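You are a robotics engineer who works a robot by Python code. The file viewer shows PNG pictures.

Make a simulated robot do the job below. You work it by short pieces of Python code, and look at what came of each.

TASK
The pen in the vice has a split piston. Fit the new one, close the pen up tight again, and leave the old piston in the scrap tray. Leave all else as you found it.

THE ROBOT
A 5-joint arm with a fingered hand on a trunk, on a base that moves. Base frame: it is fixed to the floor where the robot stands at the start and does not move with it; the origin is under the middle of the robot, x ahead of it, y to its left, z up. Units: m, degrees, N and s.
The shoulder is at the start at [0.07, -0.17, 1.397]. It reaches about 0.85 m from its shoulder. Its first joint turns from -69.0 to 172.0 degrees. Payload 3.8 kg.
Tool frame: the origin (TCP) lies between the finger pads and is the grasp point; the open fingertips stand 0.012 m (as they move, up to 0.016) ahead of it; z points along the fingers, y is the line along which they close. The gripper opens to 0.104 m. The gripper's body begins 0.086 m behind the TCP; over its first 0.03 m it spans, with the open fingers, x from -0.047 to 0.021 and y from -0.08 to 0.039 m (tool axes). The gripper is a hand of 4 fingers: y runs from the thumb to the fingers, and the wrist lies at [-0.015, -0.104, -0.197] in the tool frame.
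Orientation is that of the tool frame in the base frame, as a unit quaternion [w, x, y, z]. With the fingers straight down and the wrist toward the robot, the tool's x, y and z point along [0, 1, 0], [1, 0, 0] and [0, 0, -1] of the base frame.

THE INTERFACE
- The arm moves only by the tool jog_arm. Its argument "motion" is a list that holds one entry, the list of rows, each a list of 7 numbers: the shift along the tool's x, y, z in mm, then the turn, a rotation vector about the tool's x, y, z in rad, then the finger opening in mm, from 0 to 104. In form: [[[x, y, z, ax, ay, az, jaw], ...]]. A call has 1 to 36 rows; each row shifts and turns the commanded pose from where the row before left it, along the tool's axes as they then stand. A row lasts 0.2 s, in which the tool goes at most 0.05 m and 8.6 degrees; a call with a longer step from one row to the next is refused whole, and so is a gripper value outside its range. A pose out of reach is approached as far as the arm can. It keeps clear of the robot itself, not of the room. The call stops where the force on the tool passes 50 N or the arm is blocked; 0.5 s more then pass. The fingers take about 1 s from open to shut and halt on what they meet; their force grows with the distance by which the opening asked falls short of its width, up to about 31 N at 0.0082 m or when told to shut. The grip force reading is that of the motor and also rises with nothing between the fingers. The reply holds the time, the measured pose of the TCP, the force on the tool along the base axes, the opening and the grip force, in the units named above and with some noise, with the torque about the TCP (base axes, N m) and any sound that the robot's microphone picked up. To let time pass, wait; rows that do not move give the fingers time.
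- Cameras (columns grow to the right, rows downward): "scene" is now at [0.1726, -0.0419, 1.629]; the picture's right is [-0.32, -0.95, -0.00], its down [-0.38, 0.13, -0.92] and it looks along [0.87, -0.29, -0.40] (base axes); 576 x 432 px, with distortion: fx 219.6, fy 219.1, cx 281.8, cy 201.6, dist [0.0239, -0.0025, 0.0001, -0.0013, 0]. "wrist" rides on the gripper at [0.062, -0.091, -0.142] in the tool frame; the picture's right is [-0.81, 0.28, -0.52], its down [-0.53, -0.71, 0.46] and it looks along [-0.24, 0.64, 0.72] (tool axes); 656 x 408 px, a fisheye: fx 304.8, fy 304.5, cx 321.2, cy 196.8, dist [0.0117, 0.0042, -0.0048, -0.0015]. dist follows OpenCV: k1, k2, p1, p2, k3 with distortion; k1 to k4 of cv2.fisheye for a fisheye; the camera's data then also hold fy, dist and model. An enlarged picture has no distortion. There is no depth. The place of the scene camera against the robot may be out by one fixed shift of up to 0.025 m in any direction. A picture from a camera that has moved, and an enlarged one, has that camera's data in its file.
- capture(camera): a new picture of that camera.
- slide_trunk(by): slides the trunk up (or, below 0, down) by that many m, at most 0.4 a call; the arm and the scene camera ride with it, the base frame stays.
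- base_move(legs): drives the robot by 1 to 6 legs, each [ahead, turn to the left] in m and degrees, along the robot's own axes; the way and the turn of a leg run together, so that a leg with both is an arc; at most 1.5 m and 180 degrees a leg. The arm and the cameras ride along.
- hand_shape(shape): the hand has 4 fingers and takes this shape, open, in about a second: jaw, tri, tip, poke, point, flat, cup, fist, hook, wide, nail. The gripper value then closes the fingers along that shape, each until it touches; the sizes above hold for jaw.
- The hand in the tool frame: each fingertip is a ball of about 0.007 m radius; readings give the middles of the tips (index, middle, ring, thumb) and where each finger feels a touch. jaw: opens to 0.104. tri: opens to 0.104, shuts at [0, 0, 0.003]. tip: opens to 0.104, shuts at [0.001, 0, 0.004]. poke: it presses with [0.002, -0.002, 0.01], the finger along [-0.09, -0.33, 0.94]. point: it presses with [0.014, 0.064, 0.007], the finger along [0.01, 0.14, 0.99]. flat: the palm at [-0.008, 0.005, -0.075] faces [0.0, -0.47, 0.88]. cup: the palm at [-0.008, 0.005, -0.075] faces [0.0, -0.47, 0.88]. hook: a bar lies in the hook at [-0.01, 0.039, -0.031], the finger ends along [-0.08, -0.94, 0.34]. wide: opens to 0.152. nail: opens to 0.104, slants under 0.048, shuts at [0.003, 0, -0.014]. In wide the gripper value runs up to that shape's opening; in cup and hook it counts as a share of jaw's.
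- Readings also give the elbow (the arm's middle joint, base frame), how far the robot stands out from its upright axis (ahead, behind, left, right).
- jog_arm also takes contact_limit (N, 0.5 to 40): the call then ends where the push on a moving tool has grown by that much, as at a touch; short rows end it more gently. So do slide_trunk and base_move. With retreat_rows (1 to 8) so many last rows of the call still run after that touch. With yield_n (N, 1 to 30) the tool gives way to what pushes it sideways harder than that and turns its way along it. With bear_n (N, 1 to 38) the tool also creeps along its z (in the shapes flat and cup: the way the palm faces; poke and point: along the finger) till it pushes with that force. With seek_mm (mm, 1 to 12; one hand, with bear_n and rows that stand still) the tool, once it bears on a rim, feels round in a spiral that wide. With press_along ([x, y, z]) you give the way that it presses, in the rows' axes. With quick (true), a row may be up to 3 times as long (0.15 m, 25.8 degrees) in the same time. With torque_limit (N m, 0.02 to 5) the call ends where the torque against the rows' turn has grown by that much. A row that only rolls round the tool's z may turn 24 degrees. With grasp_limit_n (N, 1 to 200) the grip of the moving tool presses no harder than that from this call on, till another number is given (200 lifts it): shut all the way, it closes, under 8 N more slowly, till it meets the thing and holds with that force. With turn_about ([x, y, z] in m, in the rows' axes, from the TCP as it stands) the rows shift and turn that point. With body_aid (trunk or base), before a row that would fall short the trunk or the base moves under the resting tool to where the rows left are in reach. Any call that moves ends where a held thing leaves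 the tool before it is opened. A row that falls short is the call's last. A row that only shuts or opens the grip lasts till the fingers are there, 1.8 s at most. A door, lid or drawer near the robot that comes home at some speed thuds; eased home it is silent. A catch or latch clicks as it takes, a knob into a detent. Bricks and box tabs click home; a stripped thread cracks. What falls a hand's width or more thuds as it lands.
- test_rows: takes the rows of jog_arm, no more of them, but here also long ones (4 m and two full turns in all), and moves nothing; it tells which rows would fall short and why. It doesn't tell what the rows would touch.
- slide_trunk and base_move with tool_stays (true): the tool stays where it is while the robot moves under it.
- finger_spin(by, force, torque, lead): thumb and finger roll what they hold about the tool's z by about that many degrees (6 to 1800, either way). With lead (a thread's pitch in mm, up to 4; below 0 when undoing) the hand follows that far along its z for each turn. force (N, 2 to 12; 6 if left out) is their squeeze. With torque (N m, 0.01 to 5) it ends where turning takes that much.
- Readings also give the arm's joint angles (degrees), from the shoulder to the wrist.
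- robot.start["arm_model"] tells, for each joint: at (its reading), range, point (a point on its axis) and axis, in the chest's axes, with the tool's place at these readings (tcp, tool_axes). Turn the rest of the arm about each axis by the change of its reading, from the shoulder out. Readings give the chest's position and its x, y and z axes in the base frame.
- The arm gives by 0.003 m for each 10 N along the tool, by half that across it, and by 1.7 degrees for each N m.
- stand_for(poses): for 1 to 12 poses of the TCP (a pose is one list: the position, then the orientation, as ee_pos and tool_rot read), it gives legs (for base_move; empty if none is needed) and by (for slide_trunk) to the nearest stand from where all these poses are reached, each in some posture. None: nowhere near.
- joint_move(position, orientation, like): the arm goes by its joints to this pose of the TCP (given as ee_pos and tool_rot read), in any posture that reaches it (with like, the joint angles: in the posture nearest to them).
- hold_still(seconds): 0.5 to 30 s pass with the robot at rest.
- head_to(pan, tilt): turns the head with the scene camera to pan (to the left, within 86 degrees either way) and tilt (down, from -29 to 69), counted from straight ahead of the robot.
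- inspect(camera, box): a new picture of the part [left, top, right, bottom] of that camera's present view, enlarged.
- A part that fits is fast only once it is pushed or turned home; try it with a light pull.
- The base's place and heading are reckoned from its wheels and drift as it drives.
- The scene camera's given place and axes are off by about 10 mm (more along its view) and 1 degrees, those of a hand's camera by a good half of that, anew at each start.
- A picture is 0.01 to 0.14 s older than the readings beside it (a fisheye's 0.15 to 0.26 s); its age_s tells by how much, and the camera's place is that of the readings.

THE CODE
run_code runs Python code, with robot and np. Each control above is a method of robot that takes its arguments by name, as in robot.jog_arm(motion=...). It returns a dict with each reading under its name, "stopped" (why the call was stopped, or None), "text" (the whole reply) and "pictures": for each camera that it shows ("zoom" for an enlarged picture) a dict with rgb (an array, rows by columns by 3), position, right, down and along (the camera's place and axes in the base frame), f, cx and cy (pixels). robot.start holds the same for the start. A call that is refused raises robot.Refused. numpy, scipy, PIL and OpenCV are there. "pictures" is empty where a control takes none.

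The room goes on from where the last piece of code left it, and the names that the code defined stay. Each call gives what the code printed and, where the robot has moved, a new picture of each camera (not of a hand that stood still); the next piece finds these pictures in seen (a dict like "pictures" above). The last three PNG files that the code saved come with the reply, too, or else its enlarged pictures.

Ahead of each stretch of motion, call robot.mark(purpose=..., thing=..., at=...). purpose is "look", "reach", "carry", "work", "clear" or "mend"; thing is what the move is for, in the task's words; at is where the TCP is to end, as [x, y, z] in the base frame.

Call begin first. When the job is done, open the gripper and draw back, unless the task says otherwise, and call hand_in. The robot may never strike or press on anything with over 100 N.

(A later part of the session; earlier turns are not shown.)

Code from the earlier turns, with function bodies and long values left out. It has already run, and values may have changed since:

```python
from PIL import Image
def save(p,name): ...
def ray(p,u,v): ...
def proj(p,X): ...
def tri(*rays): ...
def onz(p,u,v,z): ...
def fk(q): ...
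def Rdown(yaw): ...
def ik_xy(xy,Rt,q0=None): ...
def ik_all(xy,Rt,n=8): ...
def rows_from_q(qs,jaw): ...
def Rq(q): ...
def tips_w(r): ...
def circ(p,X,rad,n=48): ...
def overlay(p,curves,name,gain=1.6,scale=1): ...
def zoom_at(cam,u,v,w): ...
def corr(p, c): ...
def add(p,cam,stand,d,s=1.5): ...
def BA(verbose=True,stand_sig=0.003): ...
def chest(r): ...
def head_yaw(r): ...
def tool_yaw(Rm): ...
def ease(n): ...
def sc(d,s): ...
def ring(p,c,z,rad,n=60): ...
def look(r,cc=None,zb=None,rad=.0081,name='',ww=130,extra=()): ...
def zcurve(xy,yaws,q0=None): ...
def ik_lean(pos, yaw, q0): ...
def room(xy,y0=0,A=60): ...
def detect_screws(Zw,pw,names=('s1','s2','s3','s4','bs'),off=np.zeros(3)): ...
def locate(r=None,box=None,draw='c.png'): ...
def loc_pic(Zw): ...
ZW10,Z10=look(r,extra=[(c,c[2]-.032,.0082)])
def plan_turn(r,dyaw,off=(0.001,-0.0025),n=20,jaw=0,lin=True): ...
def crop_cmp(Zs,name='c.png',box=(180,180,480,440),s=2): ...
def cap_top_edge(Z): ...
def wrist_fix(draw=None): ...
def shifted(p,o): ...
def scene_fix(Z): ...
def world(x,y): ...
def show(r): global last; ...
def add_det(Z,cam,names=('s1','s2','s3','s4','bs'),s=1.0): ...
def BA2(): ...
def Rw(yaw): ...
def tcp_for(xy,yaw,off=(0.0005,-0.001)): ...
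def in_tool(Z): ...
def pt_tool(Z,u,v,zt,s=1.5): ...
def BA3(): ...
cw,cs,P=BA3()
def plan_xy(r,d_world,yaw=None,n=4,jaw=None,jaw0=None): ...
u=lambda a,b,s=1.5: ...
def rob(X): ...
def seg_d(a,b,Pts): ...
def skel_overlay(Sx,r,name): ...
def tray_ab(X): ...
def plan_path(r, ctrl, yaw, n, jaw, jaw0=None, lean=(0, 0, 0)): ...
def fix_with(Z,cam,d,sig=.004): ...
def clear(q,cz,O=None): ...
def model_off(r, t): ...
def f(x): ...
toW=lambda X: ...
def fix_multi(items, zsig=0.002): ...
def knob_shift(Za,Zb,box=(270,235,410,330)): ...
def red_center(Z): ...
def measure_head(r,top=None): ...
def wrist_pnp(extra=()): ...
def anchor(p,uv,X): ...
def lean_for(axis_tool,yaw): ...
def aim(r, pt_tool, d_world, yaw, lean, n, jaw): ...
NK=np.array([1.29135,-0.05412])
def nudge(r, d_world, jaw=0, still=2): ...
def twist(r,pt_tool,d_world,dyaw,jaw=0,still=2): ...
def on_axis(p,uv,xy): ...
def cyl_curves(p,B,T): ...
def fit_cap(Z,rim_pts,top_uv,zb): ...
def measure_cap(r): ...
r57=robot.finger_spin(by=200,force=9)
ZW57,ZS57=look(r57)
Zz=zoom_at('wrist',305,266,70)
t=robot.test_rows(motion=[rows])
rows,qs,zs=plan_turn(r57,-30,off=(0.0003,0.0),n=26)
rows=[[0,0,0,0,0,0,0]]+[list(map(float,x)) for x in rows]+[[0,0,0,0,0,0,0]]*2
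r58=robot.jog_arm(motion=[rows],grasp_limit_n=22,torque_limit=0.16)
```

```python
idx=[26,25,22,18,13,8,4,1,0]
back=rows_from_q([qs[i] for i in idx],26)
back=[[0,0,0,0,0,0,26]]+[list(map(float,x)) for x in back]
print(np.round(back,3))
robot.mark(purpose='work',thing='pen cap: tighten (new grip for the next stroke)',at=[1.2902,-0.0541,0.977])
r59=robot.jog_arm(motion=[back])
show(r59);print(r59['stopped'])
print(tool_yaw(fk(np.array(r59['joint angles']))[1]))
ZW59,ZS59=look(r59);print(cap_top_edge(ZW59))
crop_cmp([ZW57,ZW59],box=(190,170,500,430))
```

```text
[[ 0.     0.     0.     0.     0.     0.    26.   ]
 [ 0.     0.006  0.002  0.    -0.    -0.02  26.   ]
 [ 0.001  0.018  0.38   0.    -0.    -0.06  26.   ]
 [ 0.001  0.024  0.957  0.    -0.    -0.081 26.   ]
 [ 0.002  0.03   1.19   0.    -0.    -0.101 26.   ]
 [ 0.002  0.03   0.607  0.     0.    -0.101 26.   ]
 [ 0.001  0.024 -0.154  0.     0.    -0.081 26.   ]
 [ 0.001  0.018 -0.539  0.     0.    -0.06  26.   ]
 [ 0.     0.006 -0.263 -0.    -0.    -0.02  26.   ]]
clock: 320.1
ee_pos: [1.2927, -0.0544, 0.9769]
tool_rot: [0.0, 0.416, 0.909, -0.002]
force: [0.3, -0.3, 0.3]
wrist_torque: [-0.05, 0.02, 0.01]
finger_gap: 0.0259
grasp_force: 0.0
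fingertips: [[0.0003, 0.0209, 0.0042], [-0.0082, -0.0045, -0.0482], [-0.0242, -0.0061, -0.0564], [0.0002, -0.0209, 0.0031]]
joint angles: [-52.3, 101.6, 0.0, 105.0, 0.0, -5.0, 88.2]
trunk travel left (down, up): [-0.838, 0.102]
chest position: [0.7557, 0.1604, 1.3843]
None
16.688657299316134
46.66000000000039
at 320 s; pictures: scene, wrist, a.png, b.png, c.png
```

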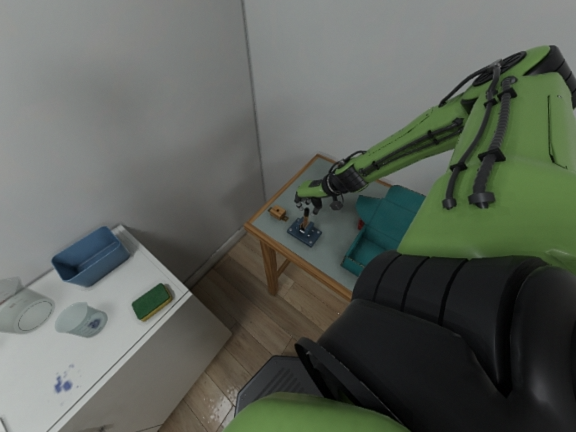

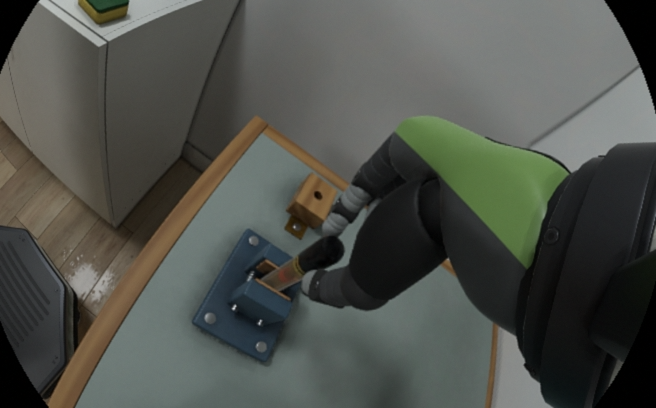

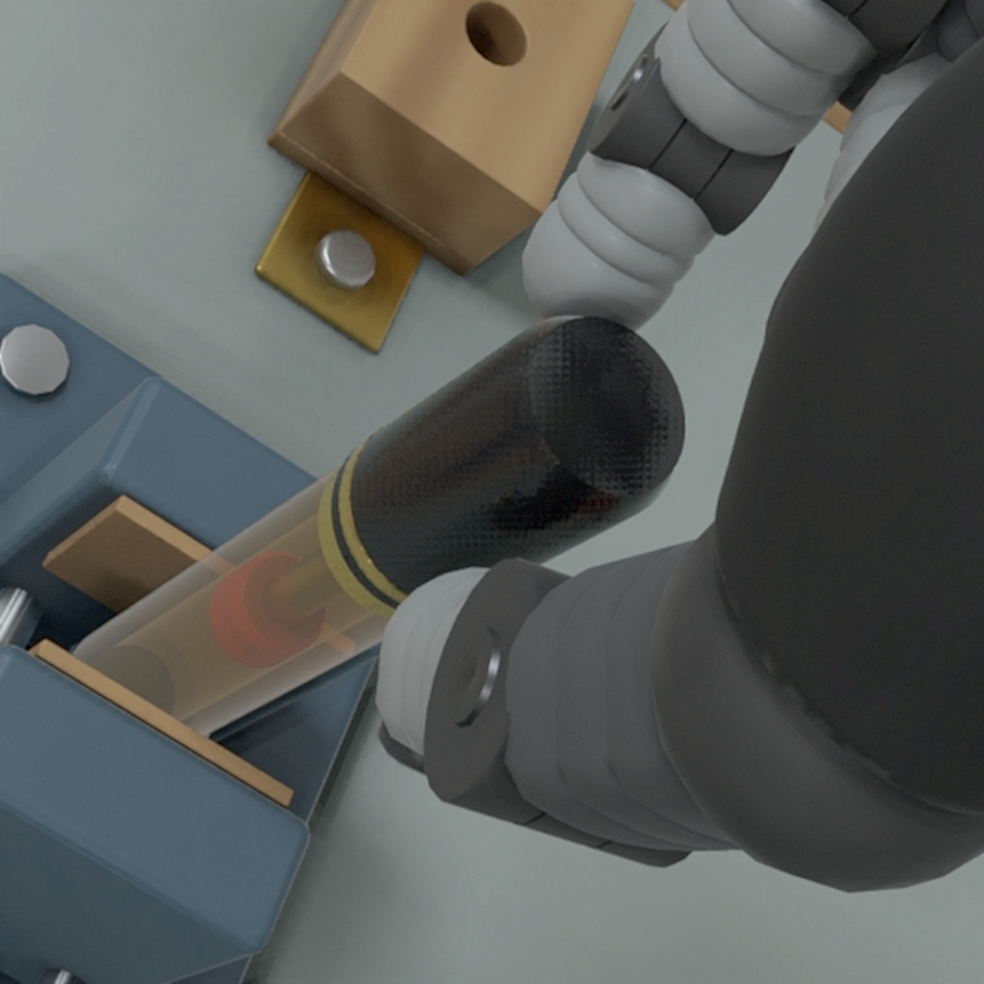

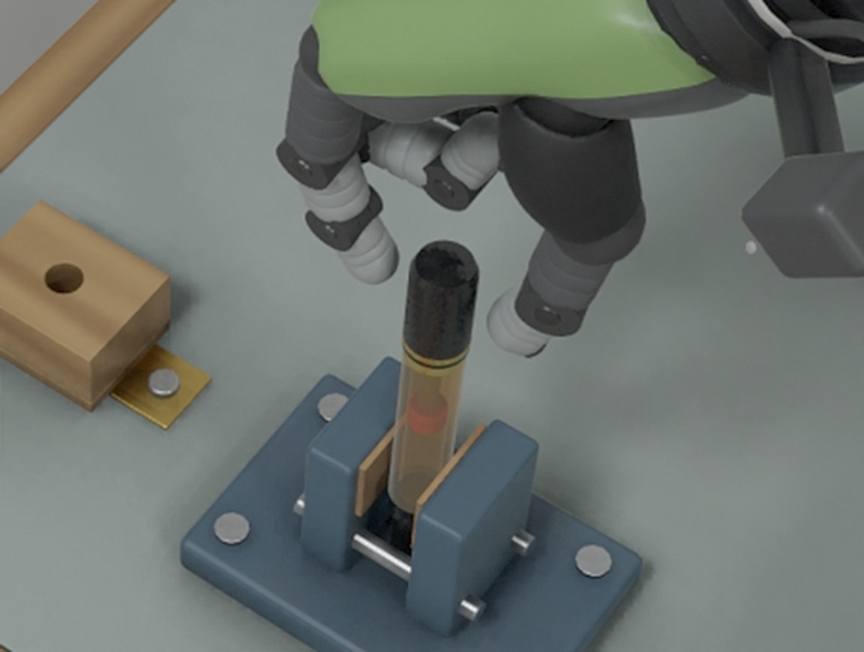

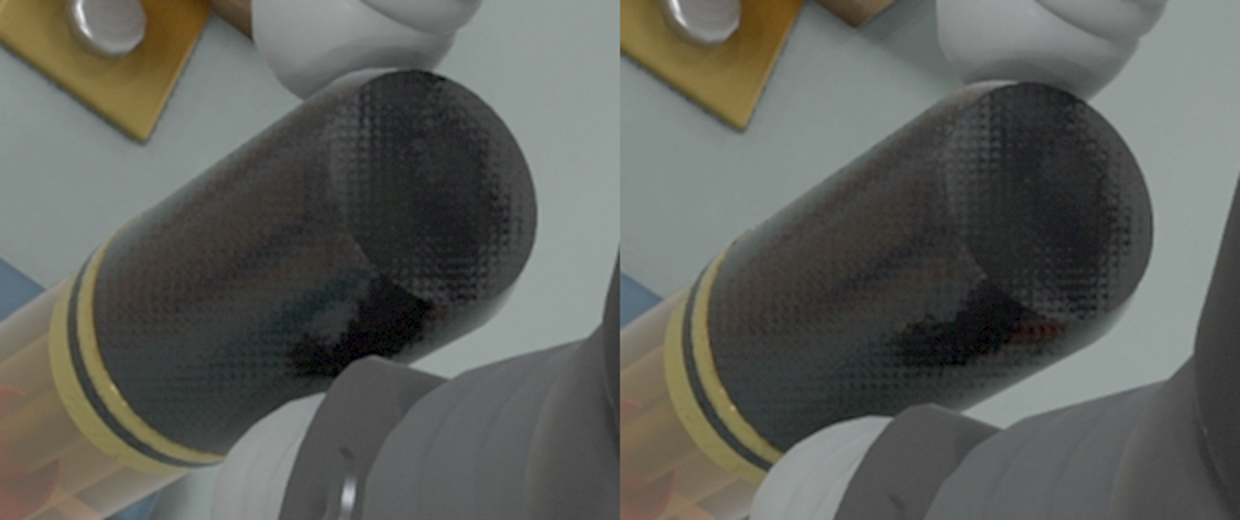

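```python
rows,qs,zs=plan_turn(r59,-34,off=(0.0005,0.0),n=28)
rows=[[0,0,0,0,0,0,0]]+[list(map(float,x)) for x in rows]+[[0,0,0,0,0,0,0]]*2
robot.mark(purpose='work',thing='pen cap: tighten',at=[1.2915,-0.0543,0.977])
r60=robot.jog_arm(motion=[rows],grasp_limit_n=24,torque_limit=0.16)
show(r60);print(r60['stopped'])
print(tool_yaw(fk(np.array(r60['joint angles']))[1]))
ZW60,ZS60=look(r60)
```

```text
clock: 327.2
ee_pos: [1.2916, -0.0572, 0.9777]
tool_rot: [0.002, 0.593, 0.805, 0.0]
force: [2.4, -1.7, -1.9]
wrist_torque: [0.0, -0.06, 0.14]
finger_gap: 0.0094
grasp_force: 23.8
fingertips: [[0.0017, 0.0115, 0.0041], [-0.0082, -0.0026, -0.0585], [-0.0251, -0.0046, -0.0658], [-0.0001, -0.0123, 0.0031]]
touch: [[0.0021, 0.008, 0.004], -, -, [0.0015, -0.0092, 0.0028]]
joint angles: [-54.1, 103.5, 0.0, 112.9, 0.0, -27.4, 108.7]
trunk travel left (down, up): [-0.837, 0.103]
chest position: [0.7554, 0.1593, 1.3851]
stopped in row 22: the torque grew by the amount asked; the commanded pose is now the measured one
stopped in row 22: the torque grew by the amount asked; the commanded pose is now the measured one
-6.743855411433482
at 327 s; pictures: scene, wrist, a.png, b.png
```

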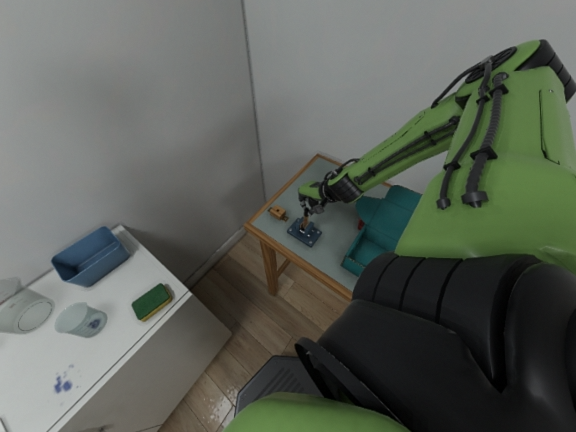

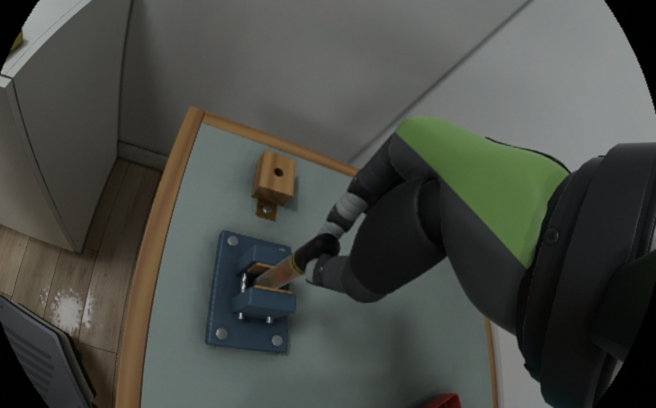

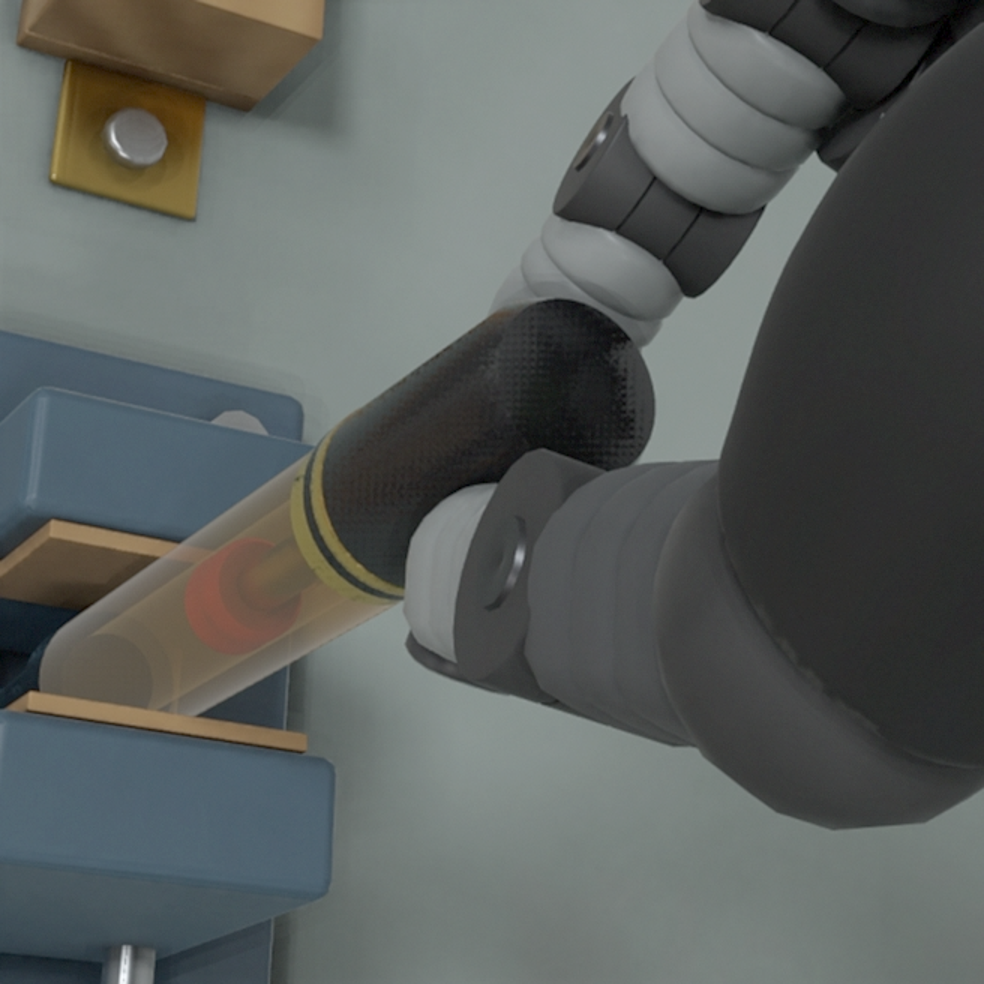

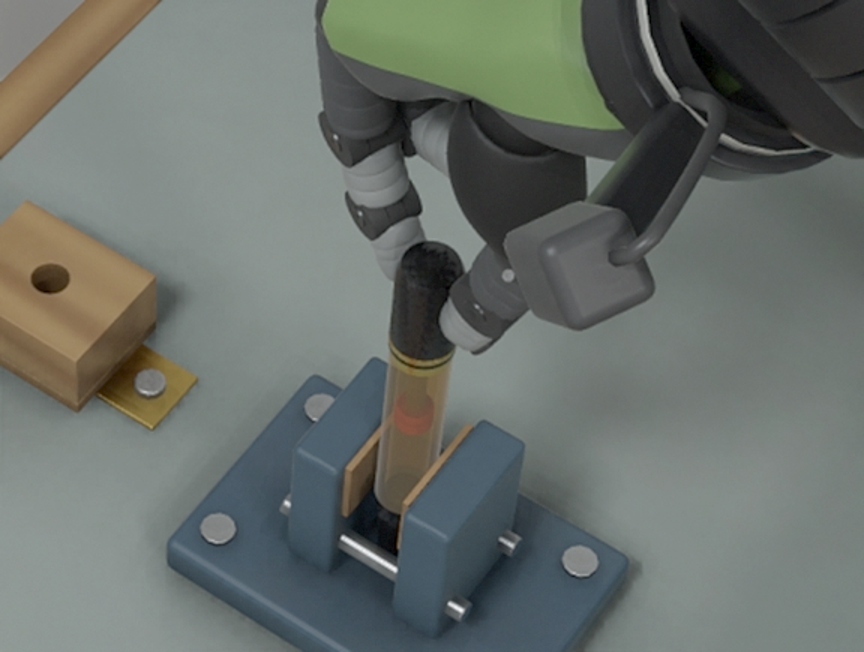

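```python
for k in range(8,20):
    for suf in ('','a','b'):
        v=globals().get('r%d%s'%(k,suf))
        if isinstance(v,dict) and 'text' in v:
            L=[l for l in v['text'].split('\n') if not l.startswith(('elbow','stands out','head pan','chest','shape','joints allow','robot x','trunk','fingertips','touch','tool_rot','mean force'))]
            print(k,suf,round(tool_yaw(fk(np.array(v['joint angles'],float))[1]),1),' | '.join(L))
h=robot.hold_still(seconds=0.5);show(h)
```

```text
8  0.0 clock: 29.8 | ee_pos: [1.2946, -0.0537, 0.9754] | force: [-0.6, -0.5, -0.4] | wrist_torque: [0.0, 0.01, 0.02] | finger_gap: 0.0154 | grasp_force: 0.2 | joint angles: [-53.0, 115.2, 0.0, 106.1, 0.0, -16.1, 115.2] | fingers rolled: -38.0 | strokes: 2 | stopped: it turns too hard, or the strokes slip, at about 0.12 N m
9  0.0 clock: 34.3 | ee_pos: [1.2956, -0.0546, 1.0192] | force: [-0.1, 0.6, 0.7] | wrist_torque: [-0.01, 0.02, -0.02] | finger_gap: 0.0366 | grasp_force: 0.1 | joint angles: [-53.0, 102.7, 0.0, 110.4, 0.0, -20.4, 102.7]
10  0.0 clock: 38.4 | ee_pos: [1.2936, -0.0547, 0.9741] | force: [-0.6, -0.1, -0.1] | wrist_torque: [-0.03, 0.0, 0.02] | finger_gap: 0.034 | grasp_force: 0.0 | joint angles: [-53.0, 102.4, 0.0, 110.5, 0.0, -20.5, 102.4]
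11  0.0 clock: 41.9 | ee_pos: [1.2935, -0.0551, 0.974] | force: [0.3, -0.9, -0.4] | wrist_torque: [-0.01, 0.0, 0.0] | finger_gap: 0.0128 | grasp_force: 7.4 | joint angles: [-53.0, 102.3, 0.0, 110.5, 0.0, -20.5, 102.3] | fingers rolled: 0.0 | strokes: 0 | stopped: the wrist has no room to roll
12  21.8 clock: 46.2 | ee_pos: [1.2934, -0.0555, 0.9754] | force: [2.6, -1.0, -4.7] | wrist_torque: [0.04, -0.02, -0.04] | finger_gap: 0.0082 | grasp_force: 24.8 | joint angles: [-52.2, 101.8, 0.0, 103.1, 0.0, -0.1, 84.3]
13  21.7 clock: 70.6 | ee_pos: [1.2924, -0.0532, 0.9775] | force: [0.2, 0.0, -0.1] | wrist_torque: [0.0, -0.02, -0.01] | finger_gap: 0.0185 | grasp_force: 0.1 | joint angles: [-52.2, 102.0, 0.0, 103.1, 0.0, 0.0, 84.6] | fingers rolled: -359.0 | strokes: 12
14  21.7 clock: 95.0 | ee_pos: [1.2924, -0.0532, 0.9776] | force: [-0.3, 0.3, -0.1] | wrist_torque: [-0.01, 0.02, 0.01] | finger_gap: 0.0165 | grasp_force: 0.0 | joint angles: [-52.2, 102.0, 0.0, 103.1, 0.0, 0.0, 84.6] | fingers rolled: -361.0 | strokes: 11
15  21.7 clock: 117.4 | ee_pos: [1.2924, -0.0533, 0.9776] | force: [0.0, -0.6, 0.4] | wrist_torque: [-0.01, 0.02, 0.01] | finger_gap: 0.0185 | grasp_force: 0.1 | joint angles: [-52.2, 102.0, 0.0, 103.1, 0.0, 0.0, 84.6] | fingers rolled: -361.0 | strokes: 10
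16  21.8 clock: 118.9 | ee_pos: [1.2924, -0.0532, 0.9776] | force: [0.8, -0.4, -0.8] | wrist_torque: [0.03, -0.02, 0.02] | finger_gap: 0.0125 | grasp_force: 6.5 | joint angles: [-52.2, 102.1, 0.0, 103.1, 0.0, 0.0, 84.6]
17  21.9 clock: 122.3 | ee_pos: [1.2933, -0.0526, 1.0186] | force: [0.3, 0.0, -0.4] | wrist_torque: [0.0, 0.05, 0.0] | finger_gap: 0.0123 | grasp_force: 7.2 | joint angles: [-52.2, 102.1, 0.0, 103.2, 0.0, 0.0, 84.6]
18  -9.9 clock: 129.8 | ee_pos: [1.46, -0.0953, 0.8648] | force: [-0.5, -0.4, 2.3] | wrist_torque: [-0.01, -0.05, 0.0] | finger_gap: 0.0128 | grasp_force: 7.2 | joint angles: [-57.7, 124.5, 0.0, 79.4, 0.0, 3.0, 132.5] | stopped: the force on the tool changed by as much as was asked; the commanded pose is now the measured one
19  -9.9 clock: 131.7 | ee_pos: [1.4596, -0.0955, 0.8645] | force: [1.0, -0.1, 0.4] | wrist_torque: [-0.03, 0.01, 0.0] | finger_gap: 0.0346 | grasp_force: 0.2 | joint angles: [-57.8, 124.5, 0.0, 79.5, 0.0, 3.0, 132.5]
clock: 327.7
ee_pos: [1.2928, -0.0608, 0.9768]
tool_rot: [0.004, 0.592, 0.806, 0.0]
force: [1.5, -8.3, -0.9]
mean force: [1.76, -5.9, -0.1]
wrist_torque: [-0.02, -0.06, 0.09]
finger_gap: 0.0093
grasp_force: 23.8
fingertips: [[0.0014, 0.0107, 0.0043], [-0.0082, -0.0026, -0.0585], [-0.0251, -0.0046, -0.0658], [0.0031, -0.0135, 0.0028]]
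touch: [[0.0031, 0.0066, 0.0042], -, -, [0.0053, -0.0085, 0.0032]]
joint angles: [-54.0, 103.2, 0.0, 112.8, 0.0, -27.4, 108.3]
trunk travel left (down, up): [-0.837, 0.103]
chest position: [0.7563, 0.1567, 1.3847]
at 328 s; pictures: scene, wrist
```

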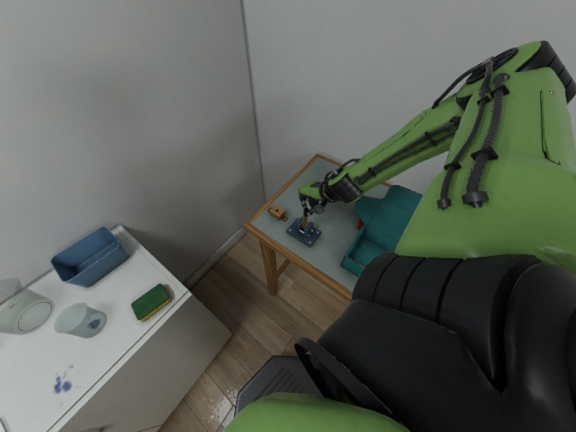

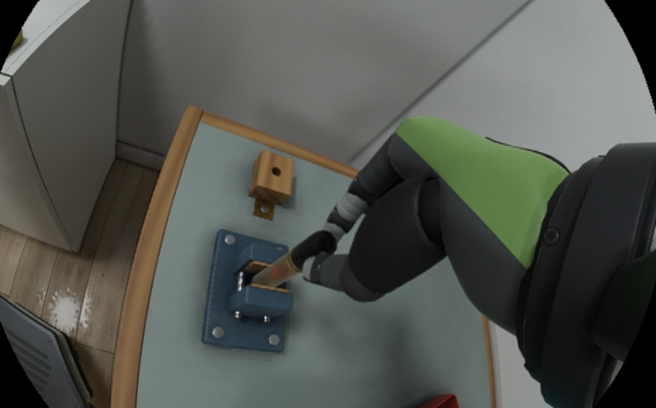

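```python
robot.mark(purpose='clear',thing='pen',at=[1.292,-0.057,1.077])
r61=robot.jog_arm(motion=[[[0,0,0,0,0,0,50]]],grasp_limit_n=200)
print(r61['ee_pos'],r61['force'],r61['finger_gap'],r61['stopped'])
if r61['finger_gap']>0.04:
    r62=robot.slide_trunk(by=0.10)
    show(r62);print(r62['stopped'])
    Sx=robot.capture(camera='scene')['pictures']['scene']
    Zs=zoom_at('scene',*proj(corr(Sx,cs),np.array([NK[0],NK[1],0.945]))[0],50)
    Image.fromarray(Zs['rgb']).resize((1152,864),Image.BICUBIC).save('a.png')
    Zt=zoom_at('scene',345,235,190)
    Image.fromarray(Zt['rgb']).resize((1152,864),Image.BICUBIC).save('b.png')
    Wx=robot.capture(camera='wrist')['pictures']['wrist']
    Zw=zoom_at('wrist',*proj(corr(Wx,cw),np.array([NK[0],NK[1],0.945]))[0],110)
    Image.fromarray(Zw['rgb']).resize((984,984),Image.BICUBIC).save('c.png')
```

```text
[1.2923, -0.059, 0.9775] [-0.5, 0.7, 0.0] 0.0501 None
clock: 331.4
ee_pos: [1.2929, -0.059, 1.0763]
tool_rot: [0.004, 0.592, 0.806, 0.0]
force: [-0.1, -0.3, 0.0]
wrist_torque: [0.0, -0.03, 0.03]
finger_gap: 0.05
grasp_force: 0.2
fingertips: [[-0.0002, 0.0323, 0.0042], [-0.0084, -0.0038, -0.0471], [-0.0252, -0.0071, -0.0544], [-0.0004, -0.0334, 0.0035]]
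joint angles: [-54.0, 103.2, 0.0, 112.7, 0.0, -27.3, 108.4]
trunk travel left (down, up): [-0.937, 0.003]
chest position: [0.7556, 0.1592, 1.4832]
None
at 331 s; pictures: scene, wrist, a.png, b.png, c.png
```

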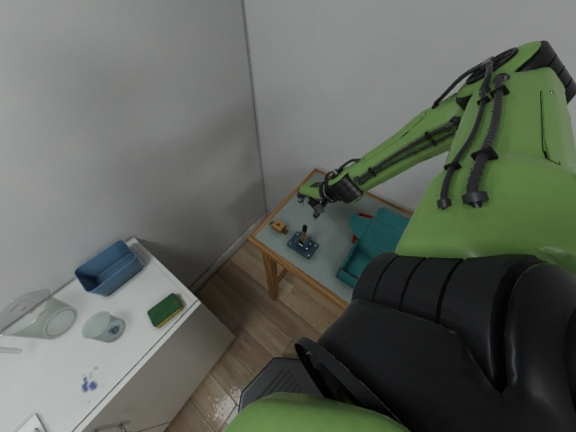

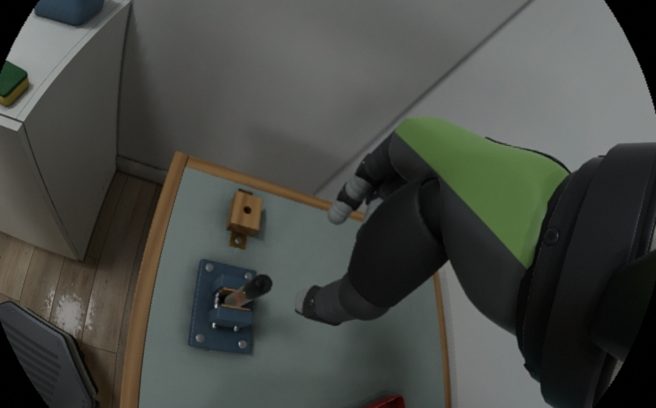

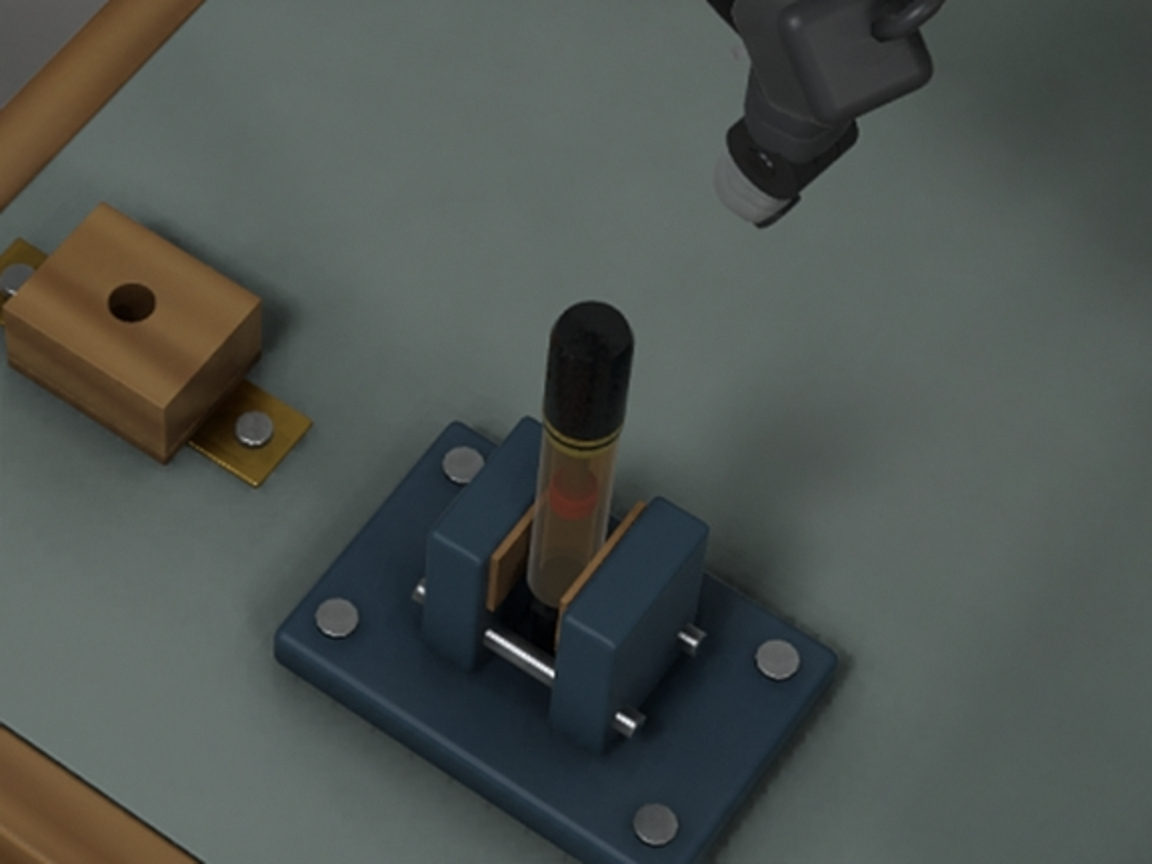

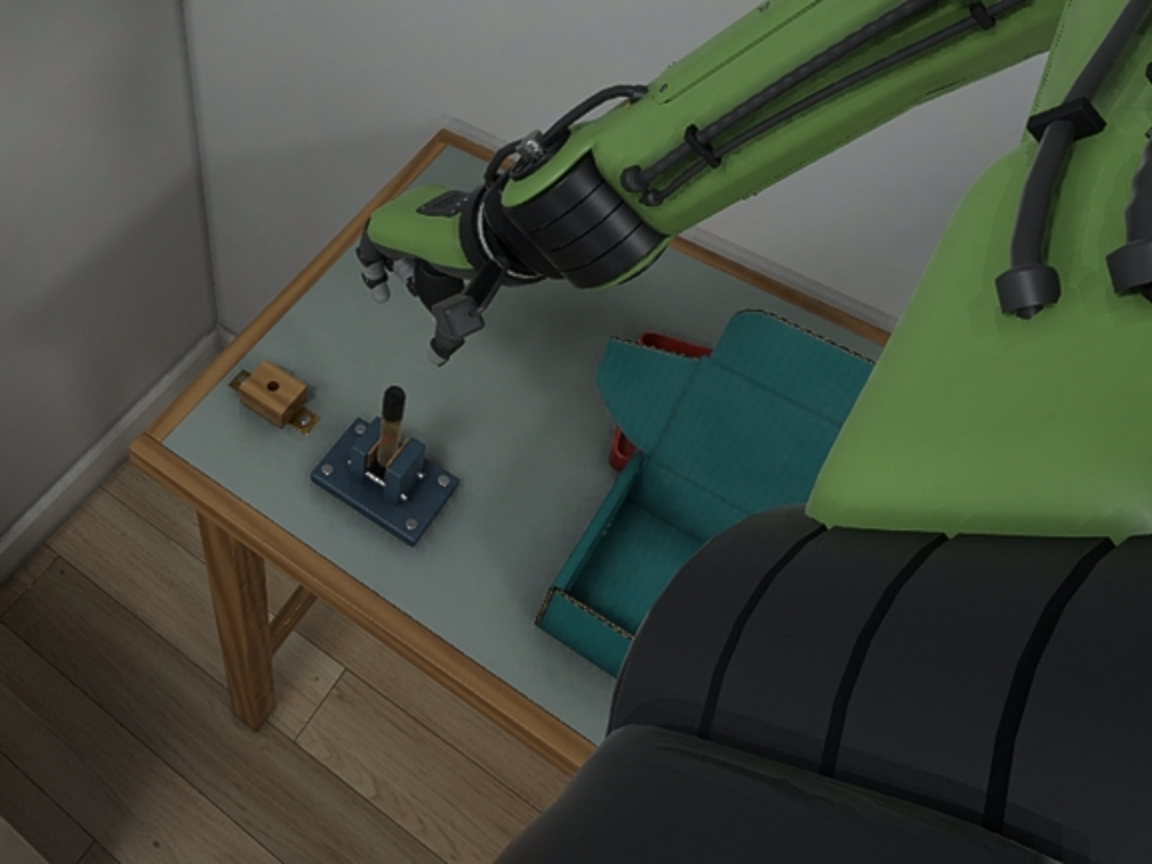

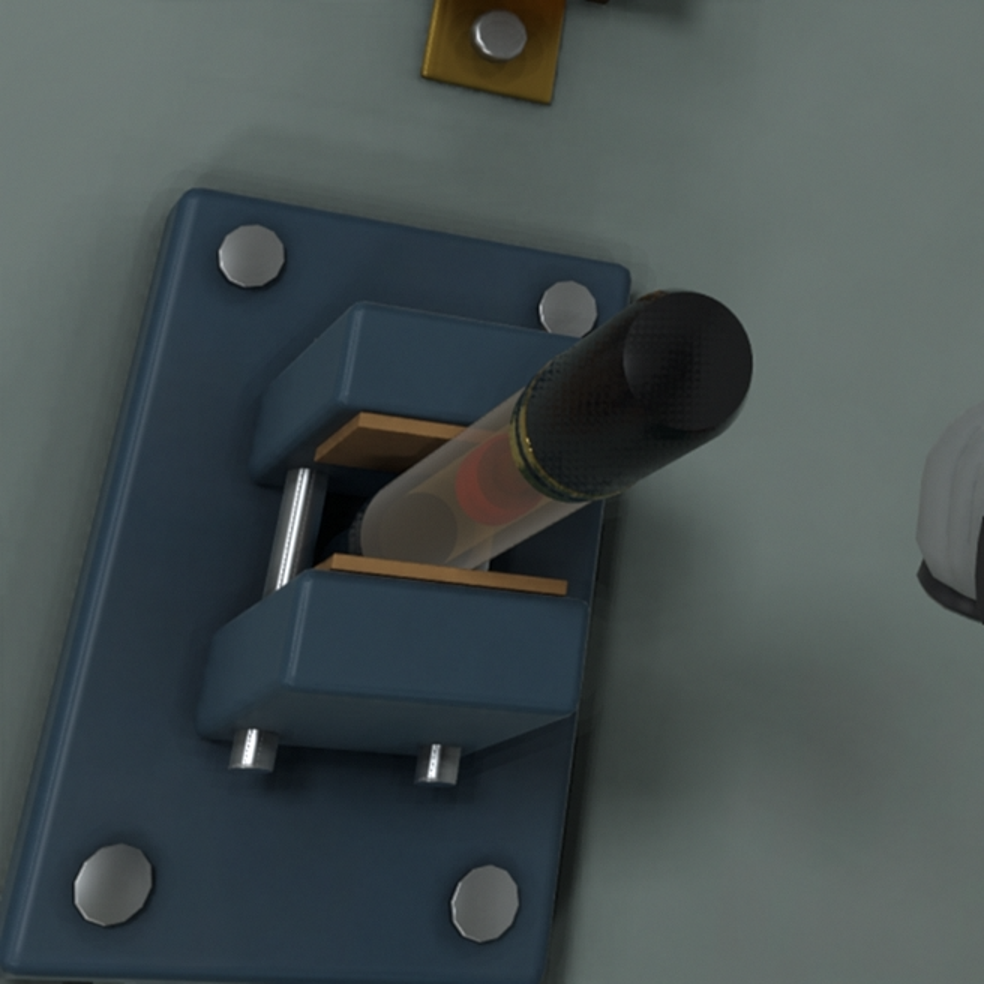

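Request:
hand_in()

```text
Handed in.
```

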